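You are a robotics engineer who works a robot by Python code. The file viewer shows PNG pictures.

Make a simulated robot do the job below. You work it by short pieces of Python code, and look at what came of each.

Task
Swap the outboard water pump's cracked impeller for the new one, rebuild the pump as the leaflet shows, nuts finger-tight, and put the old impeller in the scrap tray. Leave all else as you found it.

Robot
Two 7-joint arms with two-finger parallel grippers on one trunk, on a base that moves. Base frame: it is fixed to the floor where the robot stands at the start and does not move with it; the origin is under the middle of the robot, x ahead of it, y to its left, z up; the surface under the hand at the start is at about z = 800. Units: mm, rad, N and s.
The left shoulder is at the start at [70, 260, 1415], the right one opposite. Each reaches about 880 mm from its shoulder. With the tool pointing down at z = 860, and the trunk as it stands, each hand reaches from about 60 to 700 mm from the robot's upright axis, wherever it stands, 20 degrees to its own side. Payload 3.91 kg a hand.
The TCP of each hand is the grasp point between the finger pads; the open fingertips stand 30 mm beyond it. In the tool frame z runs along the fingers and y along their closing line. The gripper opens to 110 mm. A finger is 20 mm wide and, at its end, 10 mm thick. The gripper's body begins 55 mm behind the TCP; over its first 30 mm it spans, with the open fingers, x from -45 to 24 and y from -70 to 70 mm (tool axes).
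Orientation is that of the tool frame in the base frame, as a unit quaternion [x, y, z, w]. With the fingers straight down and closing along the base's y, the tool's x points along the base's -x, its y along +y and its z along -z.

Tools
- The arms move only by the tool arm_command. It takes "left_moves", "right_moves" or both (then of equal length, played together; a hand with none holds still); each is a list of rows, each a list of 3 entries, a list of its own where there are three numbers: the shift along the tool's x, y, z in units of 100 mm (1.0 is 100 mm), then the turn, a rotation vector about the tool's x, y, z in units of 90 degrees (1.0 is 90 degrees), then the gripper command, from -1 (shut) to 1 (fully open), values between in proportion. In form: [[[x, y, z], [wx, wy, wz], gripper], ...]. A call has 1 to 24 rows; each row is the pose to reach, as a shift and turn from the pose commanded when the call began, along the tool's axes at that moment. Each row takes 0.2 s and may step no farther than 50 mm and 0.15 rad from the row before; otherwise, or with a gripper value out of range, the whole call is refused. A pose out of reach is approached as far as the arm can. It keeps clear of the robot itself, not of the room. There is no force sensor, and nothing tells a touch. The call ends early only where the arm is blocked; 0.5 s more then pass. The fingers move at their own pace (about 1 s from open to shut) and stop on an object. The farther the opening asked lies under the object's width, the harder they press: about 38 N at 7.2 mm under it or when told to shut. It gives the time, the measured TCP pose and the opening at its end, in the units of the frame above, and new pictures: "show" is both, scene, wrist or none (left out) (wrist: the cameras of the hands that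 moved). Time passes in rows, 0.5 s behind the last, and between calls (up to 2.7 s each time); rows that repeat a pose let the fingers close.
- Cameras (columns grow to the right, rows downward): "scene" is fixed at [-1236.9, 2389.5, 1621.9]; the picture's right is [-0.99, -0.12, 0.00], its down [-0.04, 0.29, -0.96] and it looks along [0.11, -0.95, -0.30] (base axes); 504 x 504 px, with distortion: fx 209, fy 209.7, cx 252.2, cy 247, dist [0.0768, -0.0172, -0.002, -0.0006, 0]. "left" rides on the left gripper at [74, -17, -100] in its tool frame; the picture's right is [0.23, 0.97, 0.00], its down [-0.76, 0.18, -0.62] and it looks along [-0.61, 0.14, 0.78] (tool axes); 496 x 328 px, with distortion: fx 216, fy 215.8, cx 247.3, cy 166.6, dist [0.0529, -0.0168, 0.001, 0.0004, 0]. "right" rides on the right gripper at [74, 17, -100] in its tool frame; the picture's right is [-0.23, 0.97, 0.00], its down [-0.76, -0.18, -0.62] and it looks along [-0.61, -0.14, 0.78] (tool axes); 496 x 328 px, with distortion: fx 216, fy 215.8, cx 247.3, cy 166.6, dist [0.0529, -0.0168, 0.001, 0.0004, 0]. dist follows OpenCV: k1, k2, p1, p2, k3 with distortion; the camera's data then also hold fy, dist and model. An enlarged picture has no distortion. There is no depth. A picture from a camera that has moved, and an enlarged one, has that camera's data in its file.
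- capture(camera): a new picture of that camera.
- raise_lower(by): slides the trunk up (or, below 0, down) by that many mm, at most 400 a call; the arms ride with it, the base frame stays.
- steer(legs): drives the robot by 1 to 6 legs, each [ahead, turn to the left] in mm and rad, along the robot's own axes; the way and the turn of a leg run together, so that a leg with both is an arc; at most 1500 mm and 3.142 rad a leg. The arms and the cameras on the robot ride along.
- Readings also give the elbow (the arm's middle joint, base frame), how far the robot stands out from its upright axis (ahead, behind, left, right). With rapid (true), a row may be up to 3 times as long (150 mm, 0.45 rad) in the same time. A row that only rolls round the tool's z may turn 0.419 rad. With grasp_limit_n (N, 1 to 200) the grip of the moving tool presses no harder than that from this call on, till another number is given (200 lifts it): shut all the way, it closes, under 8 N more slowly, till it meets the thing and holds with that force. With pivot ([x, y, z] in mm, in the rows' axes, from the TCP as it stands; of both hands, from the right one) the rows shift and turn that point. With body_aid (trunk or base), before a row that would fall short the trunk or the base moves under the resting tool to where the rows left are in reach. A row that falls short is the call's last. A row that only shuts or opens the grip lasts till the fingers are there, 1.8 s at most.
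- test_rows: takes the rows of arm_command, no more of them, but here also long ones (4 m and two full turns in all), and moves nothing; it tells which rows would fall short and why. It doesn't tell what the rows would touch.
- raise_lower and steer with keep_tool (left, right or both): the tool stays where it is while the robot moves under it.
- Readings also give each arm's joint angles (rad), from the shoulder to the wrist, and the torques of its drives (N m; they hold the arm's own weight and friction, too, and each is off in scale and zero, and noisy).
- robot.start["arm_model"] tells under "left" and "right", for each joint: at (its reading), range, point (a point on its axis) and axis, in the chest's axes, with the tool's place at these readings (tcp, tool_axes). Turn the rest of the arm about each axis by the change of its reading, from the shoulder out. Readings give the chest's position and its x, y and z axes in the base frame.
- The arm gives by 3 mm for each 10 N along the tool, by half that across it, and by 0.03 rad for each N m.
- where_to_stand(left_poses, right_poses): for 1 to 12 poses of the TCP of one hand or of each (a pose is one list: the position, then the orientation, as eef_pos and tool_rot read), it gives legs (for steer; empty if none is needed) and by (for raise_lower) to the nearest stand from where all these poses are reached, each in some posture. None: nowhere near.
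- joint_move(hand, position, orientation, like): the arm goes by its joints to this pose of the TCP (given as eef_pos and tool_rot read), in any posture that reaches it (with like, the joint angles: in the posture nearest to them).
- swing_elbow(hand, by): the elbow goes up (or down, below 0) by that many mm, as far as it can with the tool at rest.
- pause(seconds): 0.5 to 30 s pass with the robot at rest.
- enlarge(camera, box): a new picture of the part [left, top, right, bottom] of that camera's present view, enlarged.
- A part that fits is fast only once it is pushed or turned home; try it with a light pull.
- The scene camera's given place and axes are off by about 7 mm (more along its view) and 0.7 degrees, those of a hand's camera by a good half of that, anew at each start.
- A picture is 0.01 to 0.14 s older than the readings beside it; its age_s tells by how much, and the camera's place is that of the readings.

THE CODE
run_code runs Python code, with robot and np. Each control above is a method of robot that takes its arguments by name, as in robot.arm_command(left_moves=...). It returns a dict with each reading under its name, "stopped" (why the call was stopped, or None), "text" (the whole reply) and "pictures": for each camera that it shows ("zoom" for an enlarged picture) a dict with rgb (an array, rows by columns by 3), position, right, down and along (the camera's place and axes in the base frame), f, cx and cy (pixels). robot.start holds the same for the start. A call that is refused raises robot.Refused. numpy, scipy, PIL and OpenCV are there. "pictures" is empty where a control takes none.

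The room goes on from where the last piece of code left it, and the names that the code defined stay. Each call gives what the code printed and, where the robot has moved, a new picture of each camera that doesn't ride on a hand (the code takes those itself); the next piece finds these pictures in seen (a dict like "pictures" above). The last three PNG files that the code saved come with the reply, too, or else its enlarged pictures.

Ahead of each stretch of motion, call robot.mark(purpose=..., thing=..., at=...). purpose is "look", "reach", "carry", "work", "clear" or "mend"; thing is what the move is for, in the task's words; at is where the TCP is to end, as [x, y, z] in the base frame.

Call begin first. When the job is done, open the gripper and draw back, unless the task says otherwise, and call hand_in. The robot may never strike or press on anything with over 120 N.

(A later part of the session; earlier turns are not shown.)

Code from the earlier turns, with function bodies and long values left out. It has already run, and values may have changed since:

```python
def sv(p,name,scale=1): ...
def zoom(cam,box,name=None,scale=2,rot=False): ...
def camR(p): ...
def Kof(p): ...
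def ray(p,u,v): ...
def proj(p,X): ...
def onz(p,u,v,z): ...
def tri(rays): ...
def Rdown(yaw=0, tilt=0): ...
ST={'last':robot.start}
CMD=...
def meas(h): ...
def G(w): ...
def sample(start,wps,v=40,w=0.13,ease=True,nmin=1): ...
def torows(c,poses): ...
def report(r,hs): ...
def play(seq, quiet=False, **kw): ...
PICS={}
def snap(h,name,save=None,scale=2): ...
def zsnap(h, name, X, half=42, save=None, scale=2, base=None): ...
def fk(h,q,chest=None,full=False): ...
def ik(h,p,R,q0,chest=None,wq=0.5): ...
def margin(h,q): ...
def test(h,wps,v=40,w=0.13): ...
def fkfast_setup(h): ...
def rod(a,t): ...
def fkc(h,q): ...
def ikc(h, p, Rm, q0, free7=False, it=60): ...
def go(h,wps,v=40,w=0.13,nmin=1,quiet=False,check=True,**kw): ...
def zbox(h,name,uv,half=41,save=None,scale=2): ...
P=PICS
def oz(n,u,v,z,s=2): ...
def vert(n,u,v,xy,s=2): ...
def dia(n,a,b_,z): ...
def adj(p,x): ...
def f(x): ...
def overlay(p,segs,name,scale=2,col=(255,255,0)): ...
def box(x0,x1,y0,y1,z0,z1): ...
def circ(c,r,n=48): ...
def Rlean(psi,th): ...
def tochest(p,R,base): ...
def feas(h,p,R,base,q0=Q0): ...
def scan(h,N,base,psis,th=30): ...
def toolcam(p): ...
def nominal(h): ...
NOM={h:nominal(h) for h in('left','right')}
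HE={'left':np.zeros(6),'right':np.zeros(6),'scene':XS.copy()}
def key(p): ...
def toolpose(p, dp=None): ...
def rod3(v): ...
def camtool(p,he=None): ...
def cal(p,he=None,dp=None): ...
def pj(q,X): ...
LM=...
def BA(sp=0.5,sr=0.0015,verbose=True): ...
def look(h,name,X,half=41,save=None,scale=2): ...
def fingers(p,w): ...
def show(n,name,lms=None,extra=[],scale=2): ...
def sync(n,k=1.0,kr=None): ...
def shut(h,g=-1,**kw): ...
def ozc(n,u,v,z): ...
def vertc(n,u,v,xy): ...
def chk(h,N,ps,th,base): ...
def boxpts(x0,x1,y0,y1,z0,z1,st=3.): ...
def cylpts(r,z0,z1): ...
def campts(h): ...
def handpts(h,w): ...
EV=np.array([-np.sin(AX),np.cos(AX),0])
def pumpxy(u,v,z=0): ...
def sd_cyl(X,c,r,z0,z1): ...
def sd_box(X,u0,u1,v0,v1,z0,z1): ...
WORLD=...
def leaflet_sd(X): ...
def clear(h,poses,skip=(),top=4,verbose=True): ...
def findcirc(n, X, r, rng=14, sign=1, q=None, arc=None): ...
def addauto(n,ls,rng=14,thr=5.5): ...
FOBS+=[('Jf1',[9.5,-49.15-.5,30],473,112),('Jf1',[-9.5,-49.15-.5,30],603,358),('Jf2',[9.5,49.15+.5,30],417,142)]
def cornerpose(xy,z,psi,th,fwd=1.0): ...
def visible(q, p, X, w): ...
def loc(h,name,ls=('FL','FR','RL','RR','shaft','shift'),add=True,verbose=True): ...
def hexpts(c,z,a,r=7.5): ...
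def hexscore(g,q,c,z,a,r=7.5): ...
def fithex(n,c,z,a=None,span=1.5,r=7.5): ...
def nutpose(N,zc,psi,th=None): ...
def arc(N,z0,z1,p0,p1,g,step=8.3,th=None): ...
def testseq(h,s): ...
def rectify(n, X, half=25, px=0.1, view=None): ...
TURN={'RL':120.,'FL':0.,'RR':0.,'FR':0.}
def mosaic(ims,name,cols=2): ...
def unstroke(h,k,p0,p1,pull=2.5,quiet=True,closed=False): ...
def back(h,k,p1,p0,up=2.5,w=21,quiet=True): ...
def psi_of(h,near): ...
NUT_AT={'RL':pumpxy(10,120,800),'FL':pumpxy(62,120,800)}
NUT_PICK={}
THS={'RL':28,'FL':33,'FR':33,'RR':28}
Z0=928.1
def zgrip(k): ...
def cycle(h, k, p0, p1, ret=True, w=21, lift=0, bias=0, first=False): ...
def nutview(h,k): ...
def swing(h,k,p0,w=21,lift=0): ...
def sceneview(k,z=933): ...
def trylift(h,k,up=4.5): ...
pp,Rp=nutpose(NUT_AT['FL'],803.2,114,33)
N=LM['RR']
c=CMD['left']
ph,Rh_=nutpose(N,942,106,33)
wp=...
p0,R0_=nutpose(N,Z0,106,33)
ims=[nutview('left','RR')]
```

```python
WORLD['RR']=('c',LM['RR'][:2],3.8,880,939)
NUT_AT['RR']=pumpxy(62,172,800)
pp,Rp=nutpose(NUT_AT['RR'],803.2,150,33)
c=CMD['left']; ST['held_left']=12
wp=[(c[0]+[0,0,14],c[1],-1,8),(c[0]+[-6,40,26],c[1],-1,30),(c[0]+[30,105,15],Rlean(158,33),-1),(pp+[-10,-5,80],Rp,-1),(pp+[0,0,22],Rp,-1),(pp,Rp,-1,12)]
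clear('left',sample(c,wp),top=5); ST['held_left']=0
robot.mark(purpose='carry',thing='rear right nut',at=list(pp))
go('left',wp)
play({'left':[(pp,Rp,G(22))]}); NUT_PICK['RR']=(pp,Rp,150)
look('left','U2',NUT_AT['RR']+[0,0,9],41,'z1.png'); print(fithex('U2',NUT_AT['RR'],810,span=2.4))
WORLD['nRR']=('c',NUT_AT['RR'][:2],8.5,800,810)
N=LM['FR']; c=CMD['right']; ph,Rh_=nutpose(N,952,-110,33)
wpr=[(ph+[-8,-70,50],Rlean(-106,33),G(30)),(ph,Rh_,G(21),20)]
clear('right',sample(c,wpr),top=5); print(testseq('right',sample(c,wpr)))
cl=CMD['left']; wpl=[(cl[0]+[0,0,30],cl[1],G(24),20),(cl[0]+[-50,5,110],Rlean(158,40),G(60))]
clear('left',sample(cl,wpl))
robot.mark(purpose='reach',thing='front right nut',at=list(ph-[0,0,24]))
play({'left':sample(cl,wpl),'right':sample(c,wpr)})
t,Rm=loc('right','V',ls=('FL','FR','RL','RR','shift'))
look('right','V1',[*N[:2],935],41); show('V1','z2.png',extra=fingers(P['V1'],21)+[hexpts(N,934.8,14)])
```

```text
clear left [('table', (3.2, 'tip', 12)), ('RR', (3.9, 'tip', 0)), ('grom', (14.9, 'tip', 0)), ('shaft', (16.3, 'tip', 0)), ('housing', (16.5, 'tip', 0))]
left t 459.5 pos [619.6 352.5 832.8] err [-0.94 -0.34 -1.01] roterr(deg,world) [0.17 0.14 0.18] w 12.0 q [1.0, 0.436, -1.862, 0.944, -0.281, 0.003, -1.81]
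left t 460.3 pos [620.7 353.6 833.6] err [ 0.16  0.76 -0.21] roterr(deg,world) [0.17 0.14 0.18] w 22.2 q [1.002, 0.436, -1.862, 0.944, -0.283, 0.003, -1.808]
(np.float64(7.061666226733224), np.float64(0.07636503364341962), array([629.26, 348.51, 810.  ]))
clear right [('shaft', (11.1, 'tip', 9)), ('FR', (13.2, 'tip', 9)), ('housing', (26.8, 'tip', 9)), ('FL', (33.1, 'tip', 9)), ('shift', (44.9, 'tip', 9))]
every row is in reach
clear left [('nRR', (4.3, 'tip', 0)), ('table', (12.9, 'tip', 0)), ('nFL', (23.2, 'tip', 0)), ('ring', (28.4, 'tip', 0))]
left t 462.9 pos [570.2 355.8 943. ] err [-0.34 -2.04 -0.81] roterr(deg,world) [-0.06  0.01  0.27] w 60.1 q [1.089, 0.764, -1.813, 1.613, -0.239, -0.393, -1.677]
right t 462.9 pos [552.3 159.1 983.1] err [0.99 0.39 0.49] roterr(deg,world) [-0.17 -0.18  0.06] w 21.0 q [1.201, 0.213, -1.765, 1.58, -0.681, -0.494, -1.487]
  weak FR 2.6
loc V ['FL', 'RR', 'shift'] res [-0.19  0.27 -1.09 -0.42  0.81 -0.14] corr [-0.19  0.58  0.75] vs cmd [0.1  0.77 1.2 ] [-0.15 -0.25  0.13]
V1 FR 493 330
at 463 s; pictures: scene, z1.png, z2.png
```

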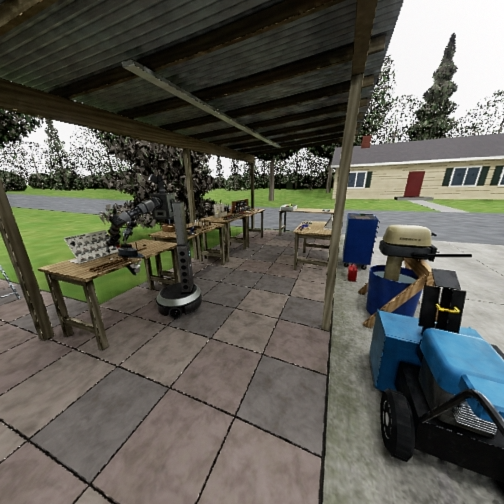

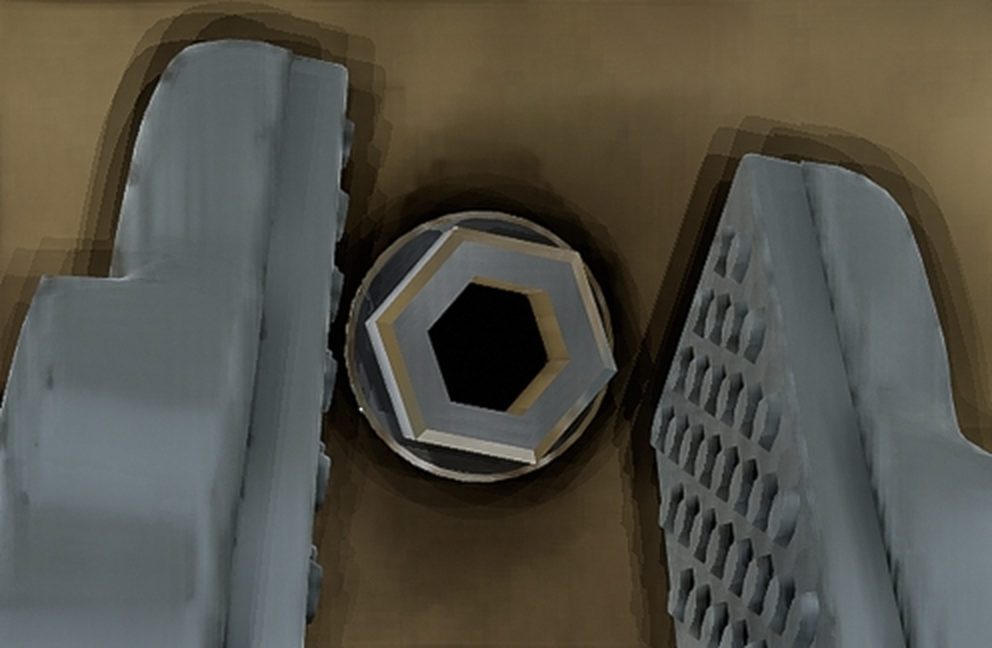

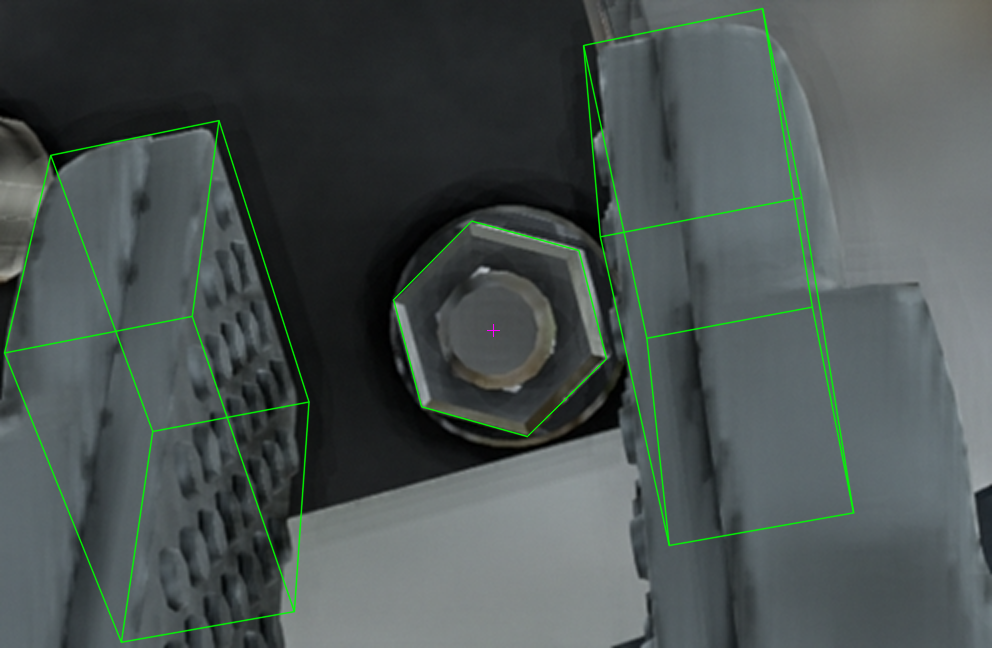

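```python
FOBS+=[('V1',[9.5,-10.5-.5,30],209,129),('V1',[9.5,10.5+.5,30],600,44)]
BA(sp=0.55,verbose=False); print(HE['right'],LM['FR'],LM['shaft']); SH=LM['shaft'][:2].copy()
sync('V',0.6)
N=LM['FR']; p0,R0_=nutpose(N,Z0,-130,33)
wp=[(*nutpose(N,940,-128,33),G(21),8),(p0,R0_,G(21),6)]
clear('right',sample(CMD['right'],wp),skip=('FR',))
go('right',wp)
ims=[nutview('right','FR')]
print(testseq('right',arc(N,Z0,Z0,-130,-70,-1,8.58,33)))
robot.mark(purpose='work',thing='front right nut',at=list(p0))
cycle('right','FR',-130,-70,ret=False); ims.append(nutview('right','FR'))
mosaic(ims,'z1.png')
```

```text
[ 0.01 -0.   -0.    3.62  0.71 -0.04] [555.08 168.65 938.7 ] [ 525.54  197.23 1063.54]
sync right [0.25 0.66 0.77] [-0.15 -0.25  0.16]
clear right [('housing', (2.9, 'tip', 5)), ('shaft', (6.7, 'finger', 5)), ('FL', (18.4, 'tip', 5)), ('shift', (30.8, 'tip', 5))]
right t 464.4 pos [549.  160.  958.6] err [ 0.83 -0.41 -0.11] roterr(deg,world) [-0.02  0.2  -0.25] w 21.0 q [1.107, 0.155, -1.73, 1.555, -0.73, -0.764, -1.194]
FR turns 0.00 t 464.4 hex 15.3 s 7.8 nut in tool [-3.87 -0.4  25.86] w 21.0 err [ 0.12 -0.45 -0.1 ]
every row is in reach
FR turns 0.17 t 466.6 hex 45.6 s 3.7 nut in tool [-5.09 -0.67 25.91] w 12.0 err [0.53 0.03 0.53]
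at 467 s; pictures: scene, z1.png
```

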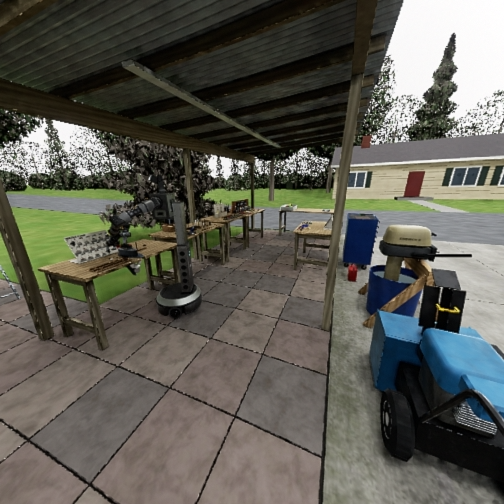

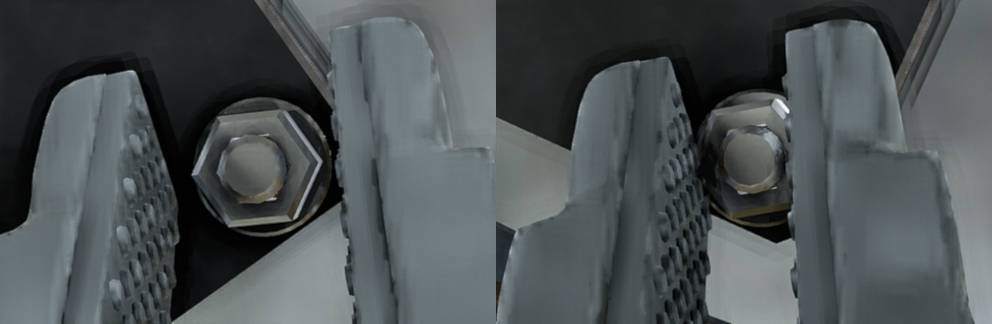

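```python
TURN['FR']=64
swing('right','FR',-130)
ims=[]
for i in range(23):
    r=cycle('right','FR',-130,-70)
    if r['stopped']: break
    if i in(4,10,16,22): ims.append(nutview('right','FR'))
else:
    cycle('right','FR',-130,-70,ret=False); sc=[sceneview('FR')]
    trylift('right','FR'); sc.append(sceneview('FR')); mosaic(sc,'z2.png',2)
mosaic(ims,'z1.png')
```

```text
FR turns 1.01 t 490.3 hex 20.9 s 7.8 nut in tool [-2.08 -0.22 25.95] w 21.0 err [-1.11 -1.58 -1.04]
FR turns 2.01 t 516.7 hex 22.8 s 7.5 nut in tool [-2.34 -0.75 25.85] w 21.0 err [ 0.09 -1.48 -0.98]
FR turns 3.01 t 542.9 hex 21.7 s 7.9 nut in tool [-2.91 -0.47 25.67] w 21.0 err [-1.39 -1.13 -0.83]
FR turns 4.01 t 568.4 hex 20.7 s 7.7 nut in tool [-2.56 -0.56 27.14] w 21.0 err [-1.29 -1.42  0.21]
FR turns 4.18 lift 2.7 of 4.5 tq 24.92 26.45 w 12.2
at 571 s; pictures: scene, z2.png, z1.png
```

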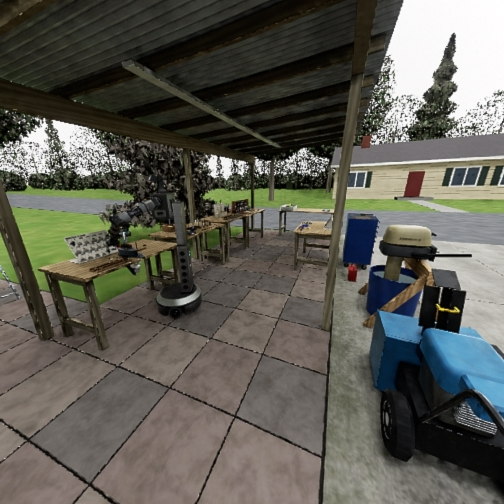

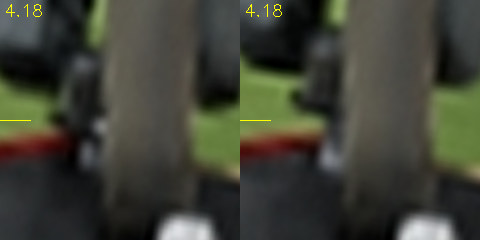

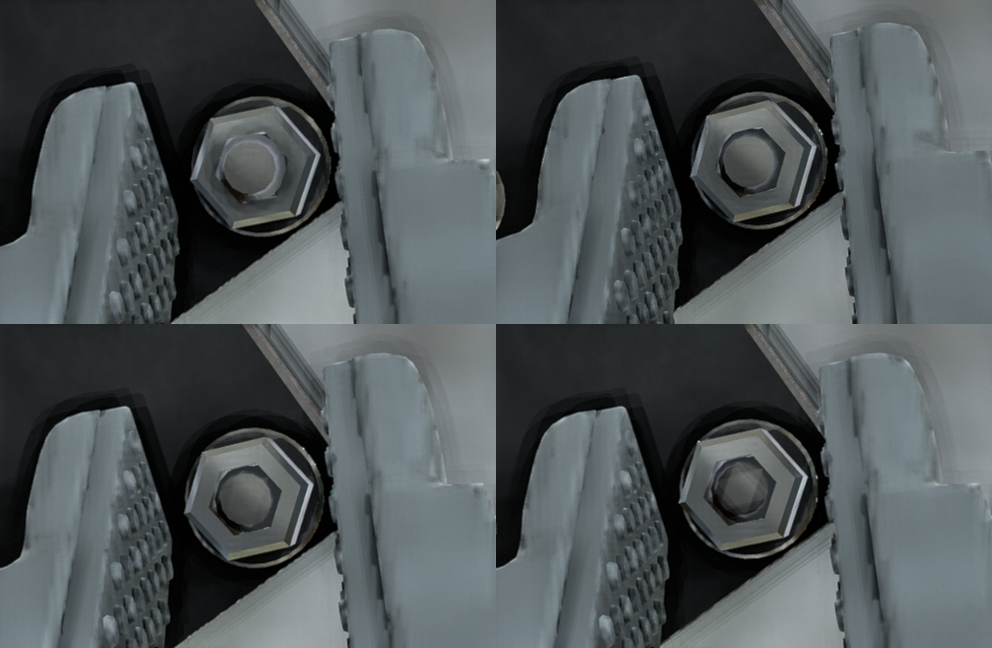

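```python
WORLD['FR']=('c',LM['FR'][:2],3.8,880,939)
NUT_AT['FR']=pumpxy(125,-125,800)
pp,Rp=nutpose(NUT_AT['FR'],803.4,-115,33)
c=CMD['right']; ST['held_right']=12
wp=[(c[0]+[0,0,13],c[1],-1,8),(c[0]+[20,-40,16],Rlean(-80,33),-1,30),(pp+[-3,10,110],Rlean(-105,33),-1),(pp+[0,0,22],Rp,-1),(pp,Rp,-1,12)]
clear('right',sample(c,wp),top=5); ST['held_right']=0
robot.mark(purpose='carry',thing='front right nut',at=list(pp))
go('right',wp)
play({'right':[(pp,Rp,G(22))]}); NUT_PICK['FR']=(pp,Rp,-115)
look('right','W2',NUT_AT['FR']+[0,0,9],41,'z1.png'); print(fithex('W2',NUT_AT['FR'],810,span=2.4))
WORLD['nFR']=('c',NUT_AT['FR'][:2],8.5,800,810)
AX=np.arctan2(*(LM['FL']-LM['RL']+LM['FR']-LM['RR'])[1::-1]); print(np.degrees(AX)); EU=np.array([np.cos(AX),np.sin(AX),0]); EV=np.array([-np.sin(AX),np.cos(AX),0])
PSH=180+np.degrees(AX)
pH,RH=cornerpose(pumpxy(-13,0),900,PSH,46,fwd=0)
clear('left',[(pH,RH,G(76))],top=7)
cl=CMD['left']; wpl=[(pH+EV*70-EU*30+[0,0,75],RH,G(76)),(pH-EU*22+[0,0,62],RH,G(78)),(pH+[0,0,32],RH,G(78),16)]
clear('left',sample(cl,wpl)); print(testseq('left',sample(cl,wpl)+[(pH,RH,0)]+[(pH+[0,0,z],RH,0) for z in range(20,200,20)]))
cr=CMD['right']; wpr=[(cr[0]+[0,0,30],cr[1],G(24),20),(cr[0]+[-15,5,150],Rlean(-108,45),G(50))]
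clear('right',sample(cr,wpr))
```

```text
clear right [('table', (3.4, 'tip', 11)), ('FR', (3.8, 'tip', 0)), ('tube', (15.7, 'body', 11)), ('housing', (16.4, 'tip', 0)), ('shaft', (17.0, 'tip', 0))]
right t 574.1 pos [608.1  34.8 834. ] err [-1.28  0.41 -0.01] roterr(deg,world) [ 0.15 -0.08 -0.14] w 12.1 q [0.998, 0.361, -1.937, 1.243, -0.258, -0.246, -1.799]
right t 574.9 pos [608.   34.5 833.8] err [-1.38  0.11 -0.21] roterr(deg,world) [ 0.15 -0.08 -0.14] w 22.2 q [0.997, 0.361, -1.939, 1.241, -0.258, -0.246, -1.801]
(np.float64(6.76546607039738), np.float64(35.4589871830867), array([613.23,  45.71, 810.  ]))
-14.980955741148428
clear left [('housing', (8.0, 'finger', 0)), ('RL', (14.2, 'finger', 0)), ('RR', (14.4, 'finger', 0)), ('grom', (14.5, 'body', 0)), ('shaft', (22.1, 'cam', 0)), ('case', (26.0, 'tip', 0)), ('FL', (35.4, 'tip', 0))]
clear left [('housing', (11.3, 'tip', 8)), ('RL', (18.4, 'tip', 8)), ('RR', (18.6, 'tip', 8)), ('shaft', (19.1, 'tip', 4))]
every row is in reach
clear right [('nFR', (4.0, 'tip', 0)), ('table', (12.5, 'tip', 0)), ('tube', (15.7, 'body', 0)), ('plate', (39.3, 'tip', 0))]
at 575 s; pictures: scene, z1.png
```

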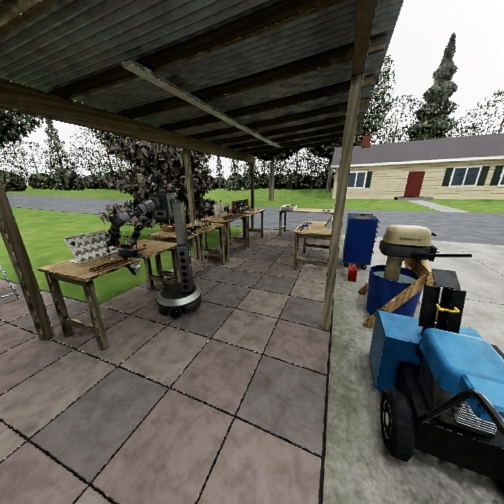

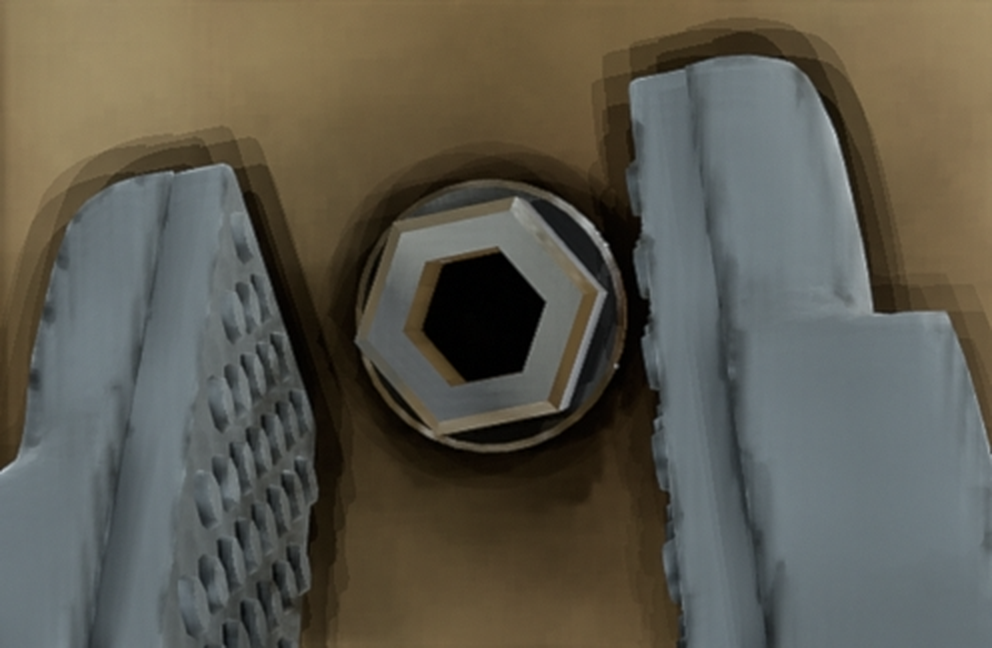

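```python
wpl=[(pH+EV*75-EU*38+[0,0,75],RH,G(76)),(pH-EU*32+[0,0,62],RH,G(78),30),(pH+[0,0,32],RH,G(78),16)]
clear('left',sample(cl,wpl))
robot.mark(purpose='reach',thing='pump housing',at=list(pH))
play({'left':sample(cl,wpl),'right':sample(cr,wpr)})
t,Rm=loc('left','X',ls=('FL','FR','RL','RR','shift'))
look('left','X1',pumpxy(0,0,925),100); show('X1','z1.png',extra=fingers(P['X1'],78)+[np.array([pumpxy(u,v,925) for u,v in((-44.5,29),(44,29),(44,-29),(-44.5,-29))])])
look('scene','X1s',[*SH,940],22,'z2.png')
```

```text
clear left [('housing', (11.3, 'tip', 9)), ('RL', (18.3, 'tip', 7)), ('RR', (18.5, 'tip', 7)), ('shaft', (28.3, 'tip', 4))]
left t 577.3 pos [498.1 204.3 960. ] err [-0.74 -0.07 -0.03] roterr(deg,world) [0.21 0.29 0.45] w 77.3 q [0.887, 0.6, -1.799, 1.953, 0.087, -1.012, -1.806]
right t 577.3 pos [595.1  38.5 983.4] err [ 0.72 -0.89 -0.61] roterr(deg,world) [ 0.    0.16 -0.25] w 50.0 q [1.185, 0.595, -1.887, 1.724, -0.248, -0.304, -1.824]
  weak RL 2.7
  weak RR 3.1
loc X ['FL', 'shift'] res [ 0.31  0.58  0.18 -0.72] corr [-0.02 -0.62  0.3 ] vs cmd [-0.63 -0.19 -0.07] [0.29 0.21 0.36]
X1 h1 955 447
X1 FL 422 38
X1 FR 679 102
X1 RL 330 516
X1 RR 608 567
X1 ring 507 308
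at 577 s; pictures: scene, z1.png, z2.png
```

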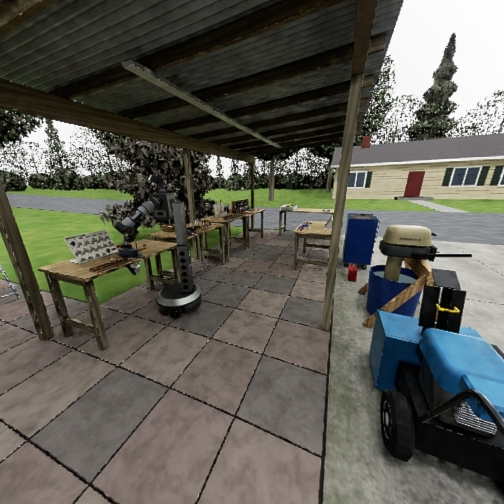

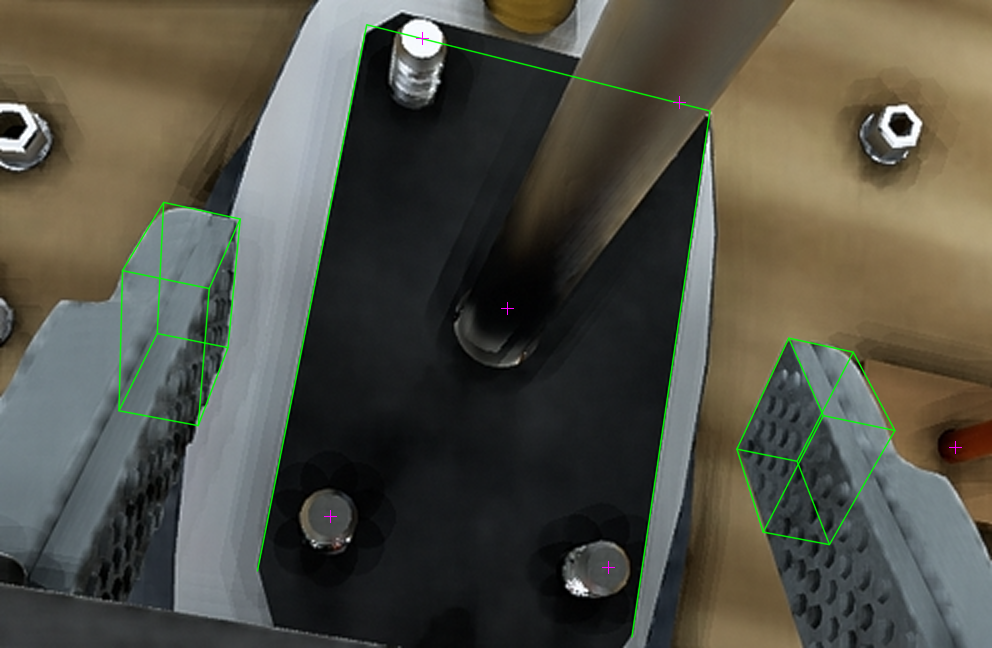

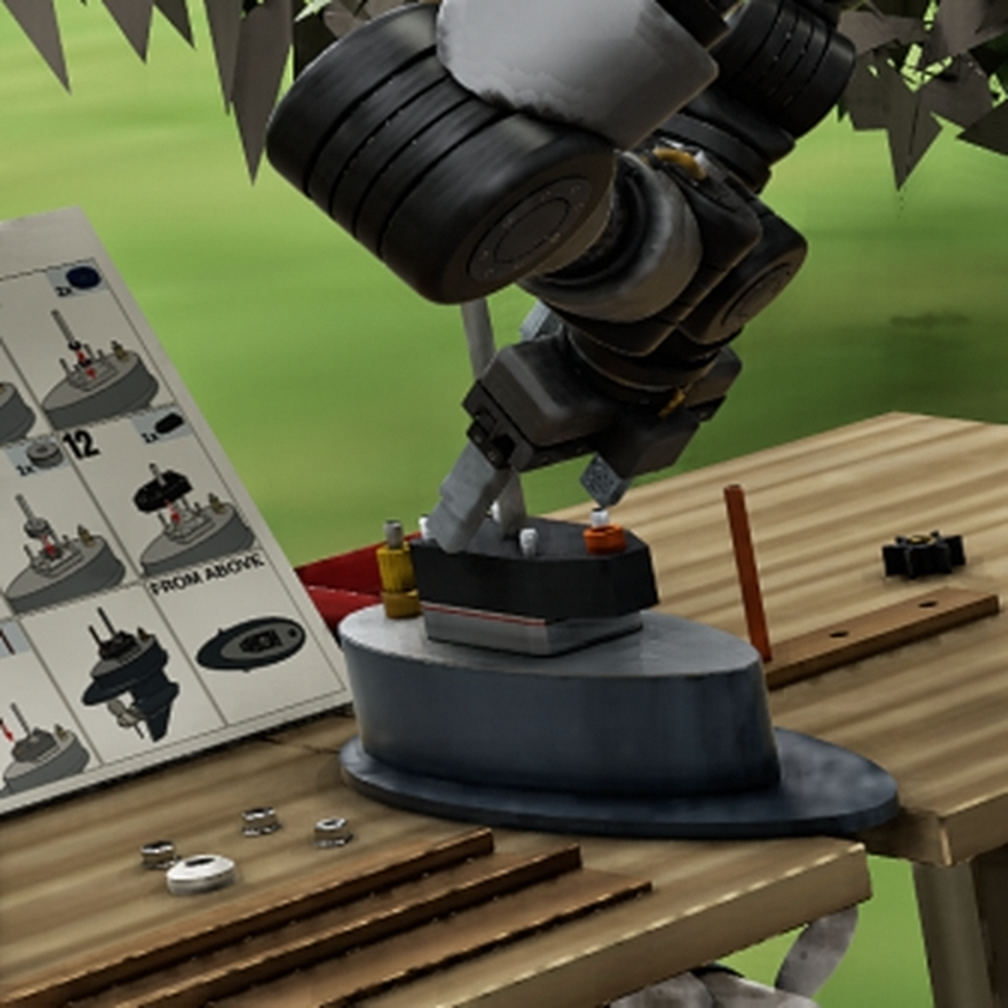

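```python
go('left',[(pH+[0.3,0,0.5],RH,G(68))],v=12)
shut('left'); pHg=CMD['left'][0].copy()
t,Rm=loc('left','Y0',ls=('FL','FR','RL','RR','shift')); HOUS_SEAT=(t.copy(),Rm.copy()); print(ST['last']['left_joint torques'])
look('left','Y1',pumpxy(0,0,925),100,'z1.png')
look('scene','Y1s',[*SH,920],14)
robot.mark(purpose='work',thing='pump housing',at=list(pHg+[0,0,185]))
go('left',[(pHg+[0,0,30],RH,-1)],v=5); print(ST['last']['left_joint torques'])
look('scene','Y2s',[*SH,920],14,'z2.png')
look('right','Y2r',[*SH,910],60,'z3.png')
```

```text
left t 579.0 pos [498.  205.1 930.1] err [-1.14  0.73  1.57] roterr(deg,world) [ 0.3  -0.09  0.14] w 67.4 q [0.845, 0.574, -1.847, 1.862, 0.211, -0.946, -1.89]
left t 580.1 pos [498.2 205.  930.2] err [-0.94  0.63  1.67] roterr(deg,world) [ 0.09 -0.1   0.04] w 57.8 q [0.845, 0.574, -1.845, 1.862, 0.209, -0.942, -1.888]
  weak RR 4.9
loc Y0 ['FL', 'RL'] res [-0.92  0.07  0.75 -0.29] corr [ 0.45  0.11 -0.16] vs cmd [-1.   -0.12  0.59] [ 0.15 -0.1   0.08]
[15.02, 0.55, 6.54, 4.93, 1.22, 0.06, 0.08]
left t 581.8 pos [498.7 204.5 958.3] err [-0.44  0.13 -0.23] roterr(deg,world) [ 0.21 -0.08  0.35] w 57.8 q [0.894, 0.599, -1.82, 1.95, 0.11, -1.004, -1.813]
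[15.98, 0.83, 7.41, 5.61, 1.65, 0.07, -0.03]
at 582 s; pictures: scene, z1.png, z2.png, z3.png
```

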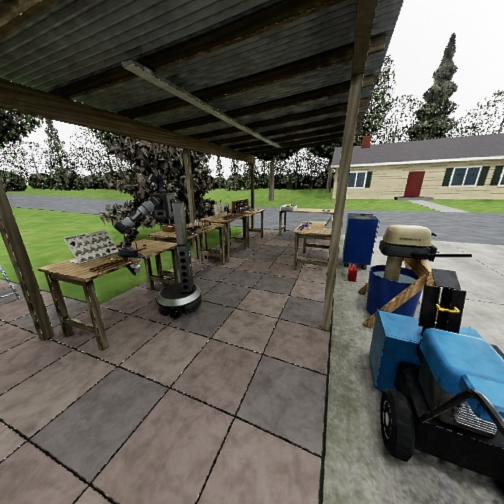

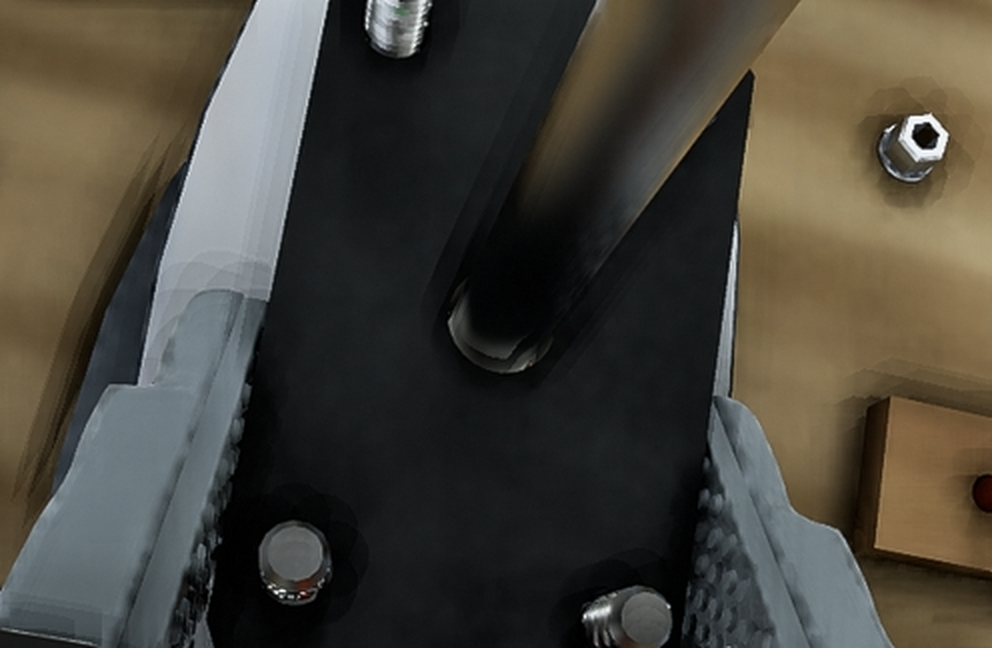

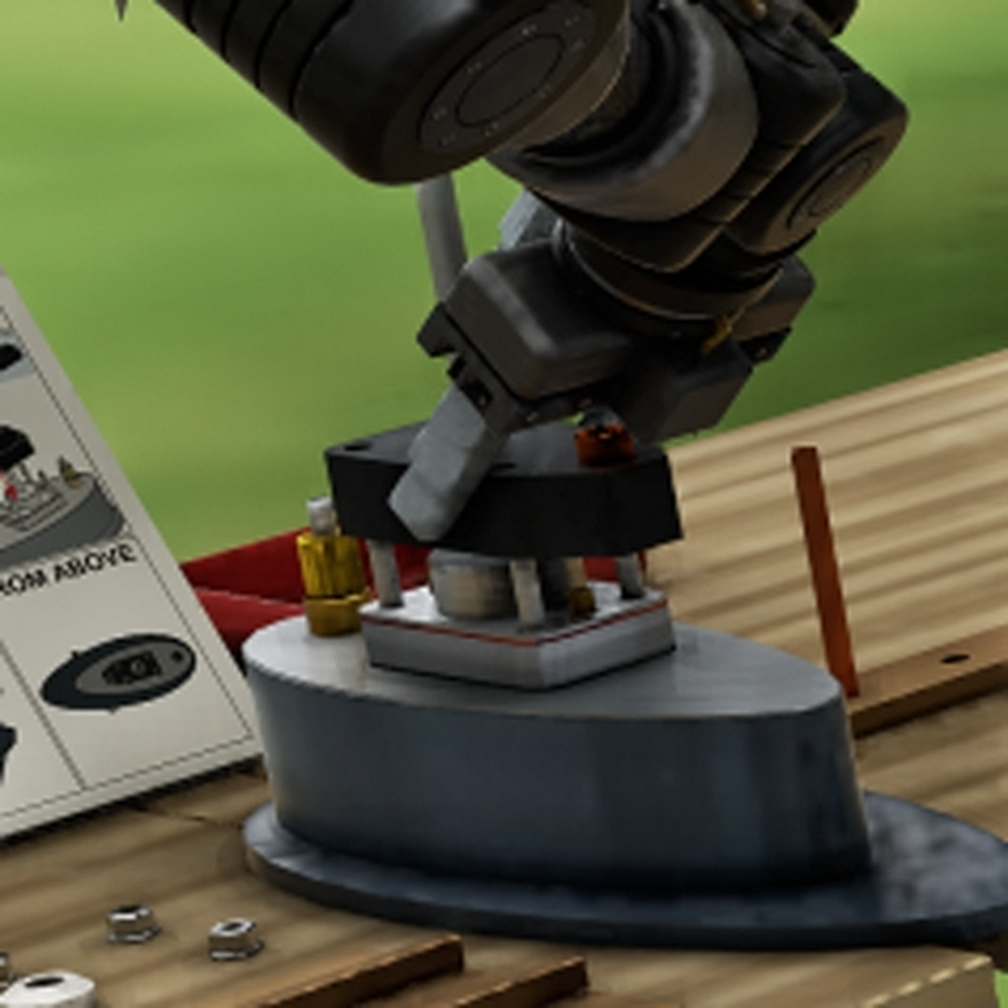

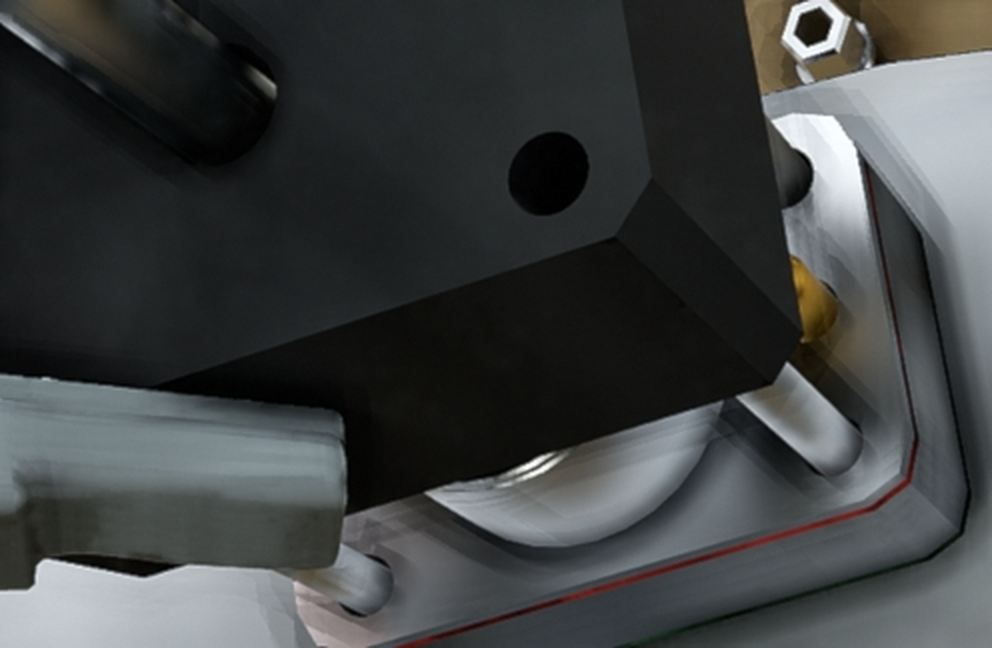

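```python
go('left',[(pHg+[0,0,165],RH,-1,16),(pHg+[0,0,182],RH,-1,12)])
look('left','Z1',pumpxy(0,0,925+182),100,'z1.png'); look('left','Z1b',pumpxy(0,0,925+182),41)
look('scene','Z1s',[*SH,1060],18,'z2.png')
print(ST['last']['left_joint torques'])
```

```text
left t 584.5 pos [ 500.1  203.4 1110.3] err [ 0.96 -0.97 -0.23] roterr(deg,world) [0.12 0.04 0.3 ] w 57.8 q [1.295, 0.504, -1.628, 2.283, -1.204, -1.059, -0.522]
[18.71, -1.23, 7.91, 2.51, 0.77, -0.95, 0.03]
at 585 s; pictures: scene, z1.png, z2.png
```

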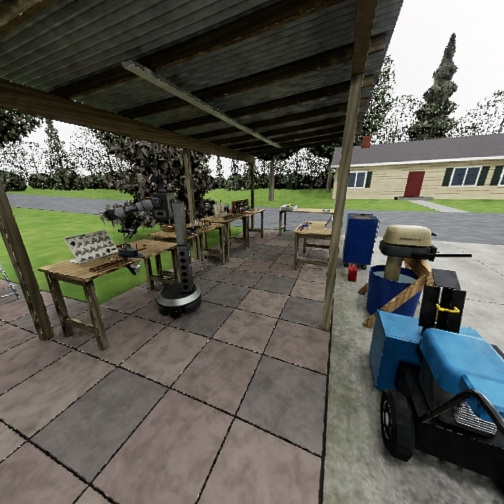

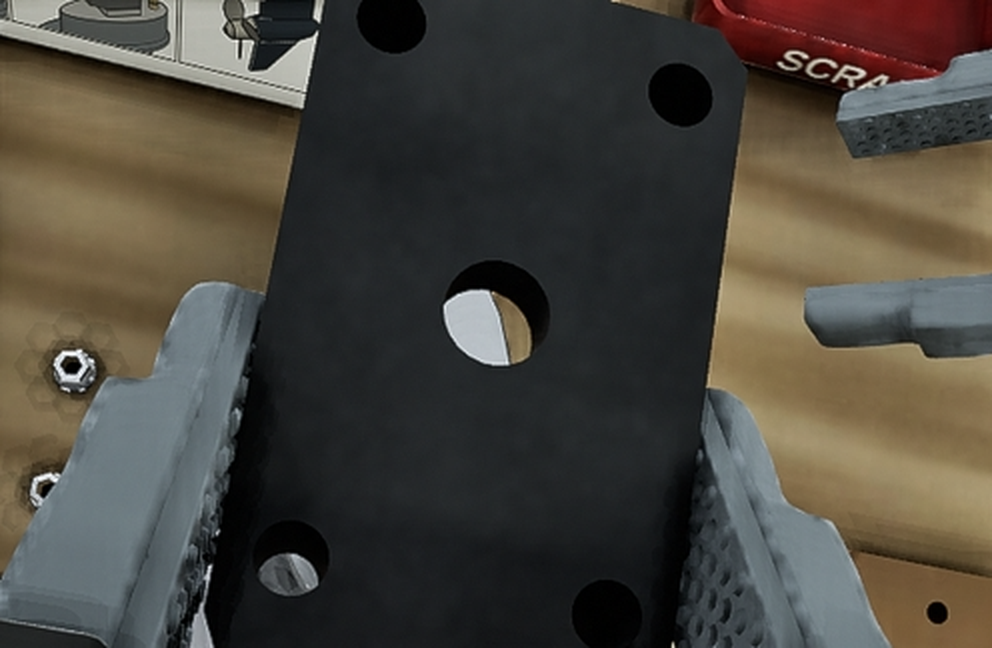

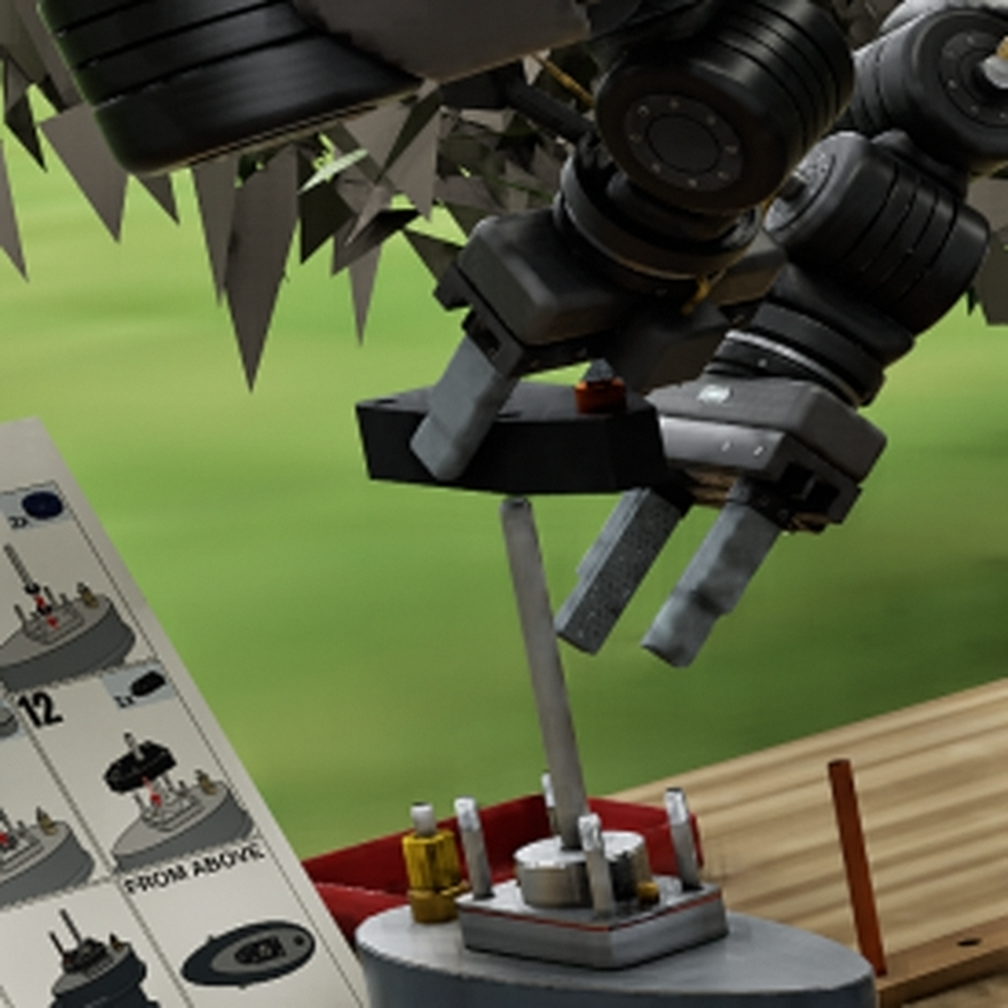

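```python
pPark=pHg+[0,0,170]+EV*215+EU*20
robot.mark(purpose='carry',thing='pump housing',at=list(pPark))
go('left',[(pHg+[0,0,184]+EV*60,RH,-1),(pPark,RH,-1)])
t,Rm=loc('right','AA',ls=('FL','FR','RL','RR','shift'))
look('right','AA1',[*SH,905],55,'z1.png')
look('scene','AAs',[*SH,910],12,'z2.png')
```

```text
left t 586.5 pos [ 574.   407.7 1099.3] err [-0.04  0.81  0.77] roterr(deg,world) [0.27 0.02 0.24] w 57.8 q [1.134, 0.99, -1.428, 1.906, -0.585, -0.492, -1.517]
  weak FL 3.9
loc AA ['FR', 'RL', 'RR', 'shift'] res [ 0.19  0.22  0.36 -0.06 -0.02  0.89 -0.78 -1.19] corr [-0.15  0.21  0.13] vs cmd [ 0.67 -0.98 -0.47] [-0.02  0.18  0.02]
at 586 s; pictures: scene, z1.png, z2.png
```

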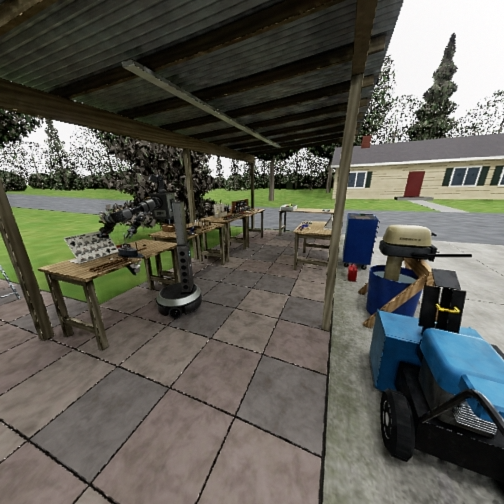

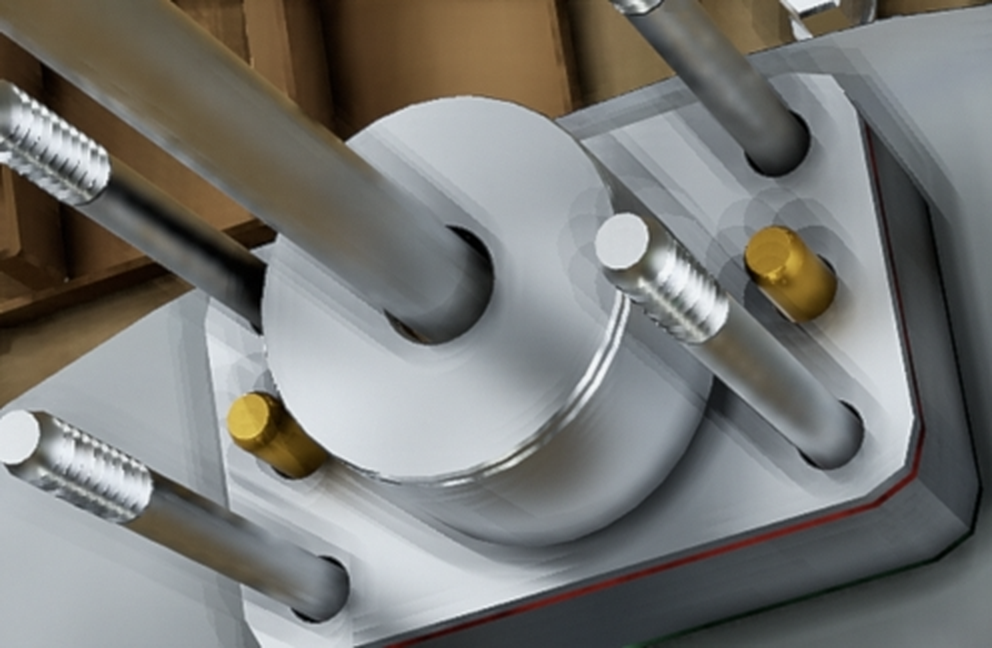

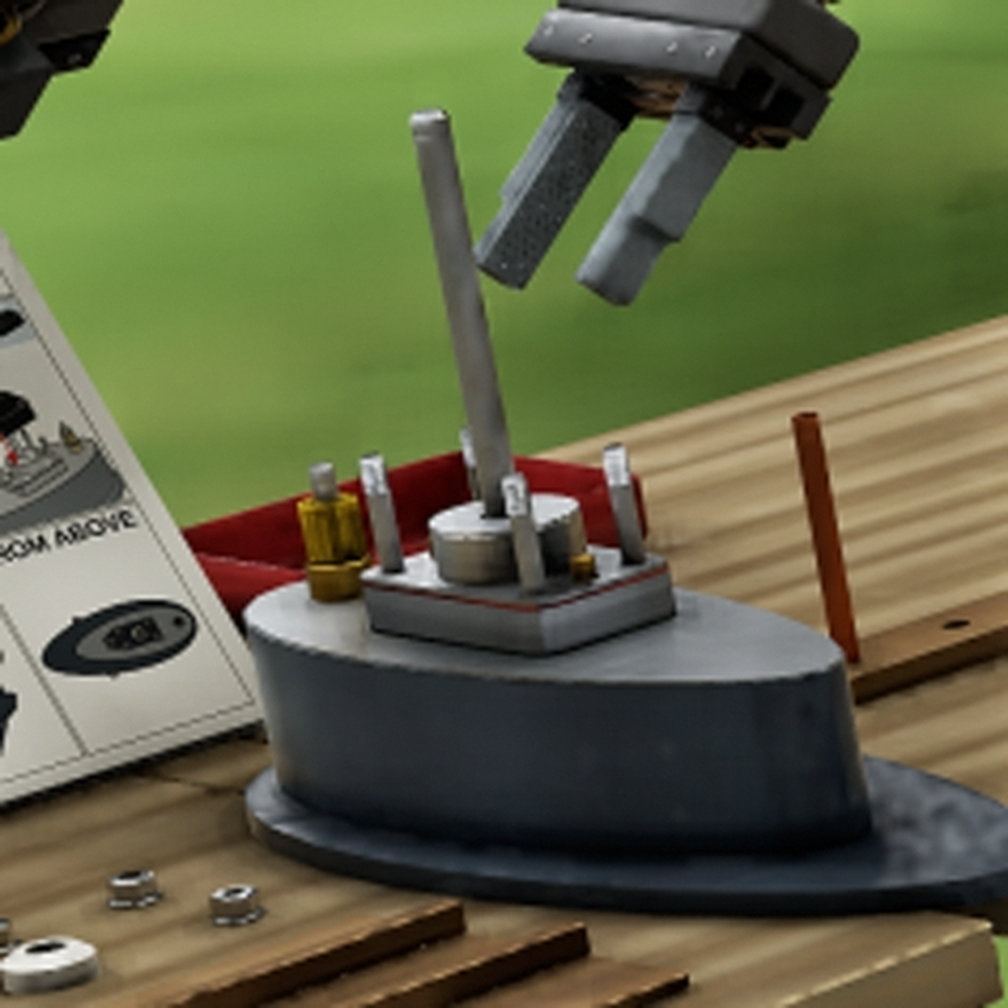

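```python
def uvz(X): D=np.array(X)-[SH[0],SH[1],0]; return np.array([D@EU,D@EV,D[2]])
print('cup top',vertc('AA1',439,285,SH),'plate',vertc('AA1',831,436,LM['FR']),vertc('AA1',319,590,LM['RR']),vertc('AA1',778,143,LM['FL']))
zt=vertc('AA1',439,285,SH)[0][2]; zp=vertc('AA1',831,436,LM['FR'])[0][2]
print('cup r top',[np.linalg.norm(ozc('AA1',u,v,zt)[:2]-SH) for u,v in((470,96),(263,300),(612,215),(420,480))],'bottom',[np.linalg.norm(ozc('AA1',u,v,zp)[:2]-SH) for u,v in((540,547),(690,440),(620,520))])
print('bore',[np.linalg.norm(ozc('AA1',u,v,zt)[:2]-SH) for u,v in((494,280),(430,345))])
dF=ozc('AA1',805,290,zp); dR=ozc('AA1',298,450,zp); print('dowels',uvz(dF),uvz(dR),vertc('AA1',768,251,dF),vertc('AA1',249,417,dR))
print('stud r',np.linalg.norm(ozc('AA1',790,350,915)-ozc('AA1',742,395,915))/2)
print('plate corner',uvz(ozc('AA1',905,472,zp)),uvz(ozc('AA1',868,497,zp)), 'case top',vertc('AA1',975,527,ozc('AA1',905,472,zp)))
show('AA1','z1.png',lms=[],extra=[circ([*SH,zt],25),circ([*SH,zp],25)])
```

```text
cup top (array([525.61, 197.26, 915.11]), np.float64(0.08411187034698521)) plate (array([554.99, 168.61, 894.9 ]), np.float64(0.09873186091917674)) (array([485.62, 187.17, 895.12]), np.float64(0.07394173444053913)) (array([565.38, 207.18, 895.04]), np.float64(0.01999582657069845))
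cup r top [np.float64(23.40205514468344), np.float64(23.365210533263564), np.float64(22.951574120870237), np.float64(23.628785572891925)] bottom [np.float64(23.50072534491756), np.float64(23.066951675889758), np.float64(23.526183084608956)]
bore [np.float64(7.205759459607493), np.float64(7.260960153621899)]
dowels [ 35.9   -0.29 894.9 ] [-36.26  -0.33 894.9 ] (array([560.16, 187.67, 903.83]), np.float64(0.01614489076510116)) (array([490.81, 206.53, 903.37]), np.float64(0.46258986455536727))
stud r 3.73240922250126
plate corner [ 44.4  -27.37 894.9 ] [ 39.14 -29.13 894.9 ] case top (array([562.47, 159.66, 876.13]), np.float64(1.1735905874323758))
at 586 s; pictures: z1.png
```

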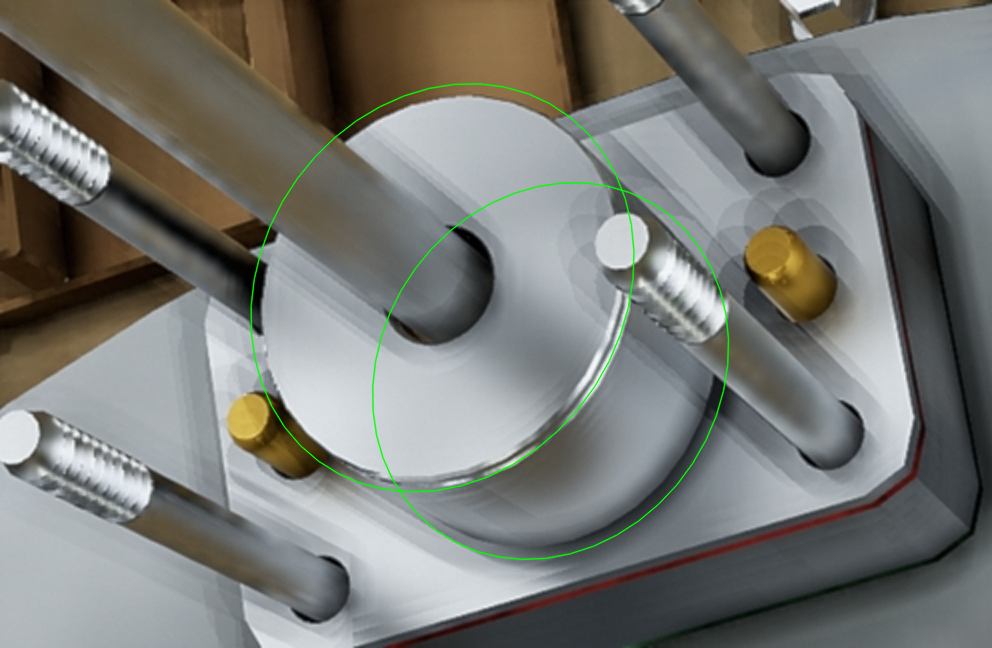

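```python
def onx(n,u,v,x):
    o,w=ray(camtool(PICS[n]),u/2,v/2); return o+w*(x-o[0])/w[0]
for n,w,pts in(('V1',21,[(600,44),(655,38),(740,25),(775,45),(815,150),(835,288),(917,283),(970,500)]),('Jf2',98.3,[(417,142),(482,125),(560,110),(610,130),(700,250),(770,348),(900,350),(985,445)]),('Cf1',70.4,[(682,92),(620,78),(545,65),(490,85),(430,185),(390,288),(272,288),(150,530),(52,640)])):
    print(n)
    for u,v in pts:
        X=onx(n,u,v,9.6); print('   ',(u,v),'thick %.1f  z %.1f'%(abs(X[1])-w/2,X[2]))
# new impeller
zi=LM['imp'][2]; print(LM['imp'])
for uv in((565,207),(664,318),(600,478),(447,513),(353,407),(420,240)):
    X=ozc('Hr1',*uv,zi)-LM['imp']; print('tip r %.1f a %.0f'%(np.hypot(*X[:2]),np.degrees(np.arctan2(X[1],X[0]))))
print('hub',np.linalg.norm(ozc('Hr1',426,355,zi)-ozc('Hr1',603,355,zi))/2,'brass',np.linalg.norm(ozc('Hr1',455,355,zi)-ozc('Hr1',573,355,zi))/2,'bore',np.linalg.norm(ozc('Hr1',468,355,zi)-ozc('Hr1',560,355,zi))/2)
q=cal('N3s'); t,Rm=toolpose(P['N3'])
segs=[(sg@NOM['left'][1].T+NOM['left'][0])@Rm.T+t for sg in box(-14,14,-14,14,-26,2)]+[sg@Rm.T+t for sg in box(-45,-24,-20,20,-88,-55)+box(-24,24,-62,62,-90,-55)]
overlay(q,segs,'z1.png',3)
```

```text
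V1
    (600, 44) thick 0.8  z 30.4
    (655, 38) thick 3.9  z 29.8
    (740, 25) thick 8.6  z 29.2
    (775, 45) thick 10.2  z 26.2
    (815, 150) thick 11.1  z 14.7
    (835, 288) thick 10.6  z 2.1
    (917, 283) thick 14.3  z 1.2
    (970, 500) thick 14.2  z -15.2
Jf2
    (417, 142) thick 0.3  z 29.4
    (482, 125) thick 3.8  z 29.8
    (560, 110) thick 7.9  z 29.7
    (610, 130) thick 9.5  z 26.4
    (700, 250) thick 9.5  z 12.8
    (770, 348) thick 9.4  z 3.2
    (900, 350) thick 14.2  z 1.1
    (985, 445) thick 14.5  z -7.1
Cf1
    (682, 92) thick 0.8  z 30.1
    (620, 78) thick 4.2  z 30.1
    (545, 65) thick 8.2  z 29.7
    (490, 85) thick 10.3  z 26.0
    (430, 185) thick 10.6  z 13.8
    (390, 288) thick 9.9  z 3.3
    (272, 288) thick 14.7  z 1.2
    (150, 530) thick 13.8  z -18.6
    (52, 640) thick 14.8  z -26.4
[ 553.7  -158.76  816.3 ]
tip r 20.8 a 42
tip r 21.0 a -19
tip r 21.6 a -85
tip r 23.6 a -142
tip r 23.5 a 166
tip r 21.1 a 100
hub 12.364941118877288 brass 8.243579612228539 bore 6.427181820816817
at 586 s; pictures: z1.png
```

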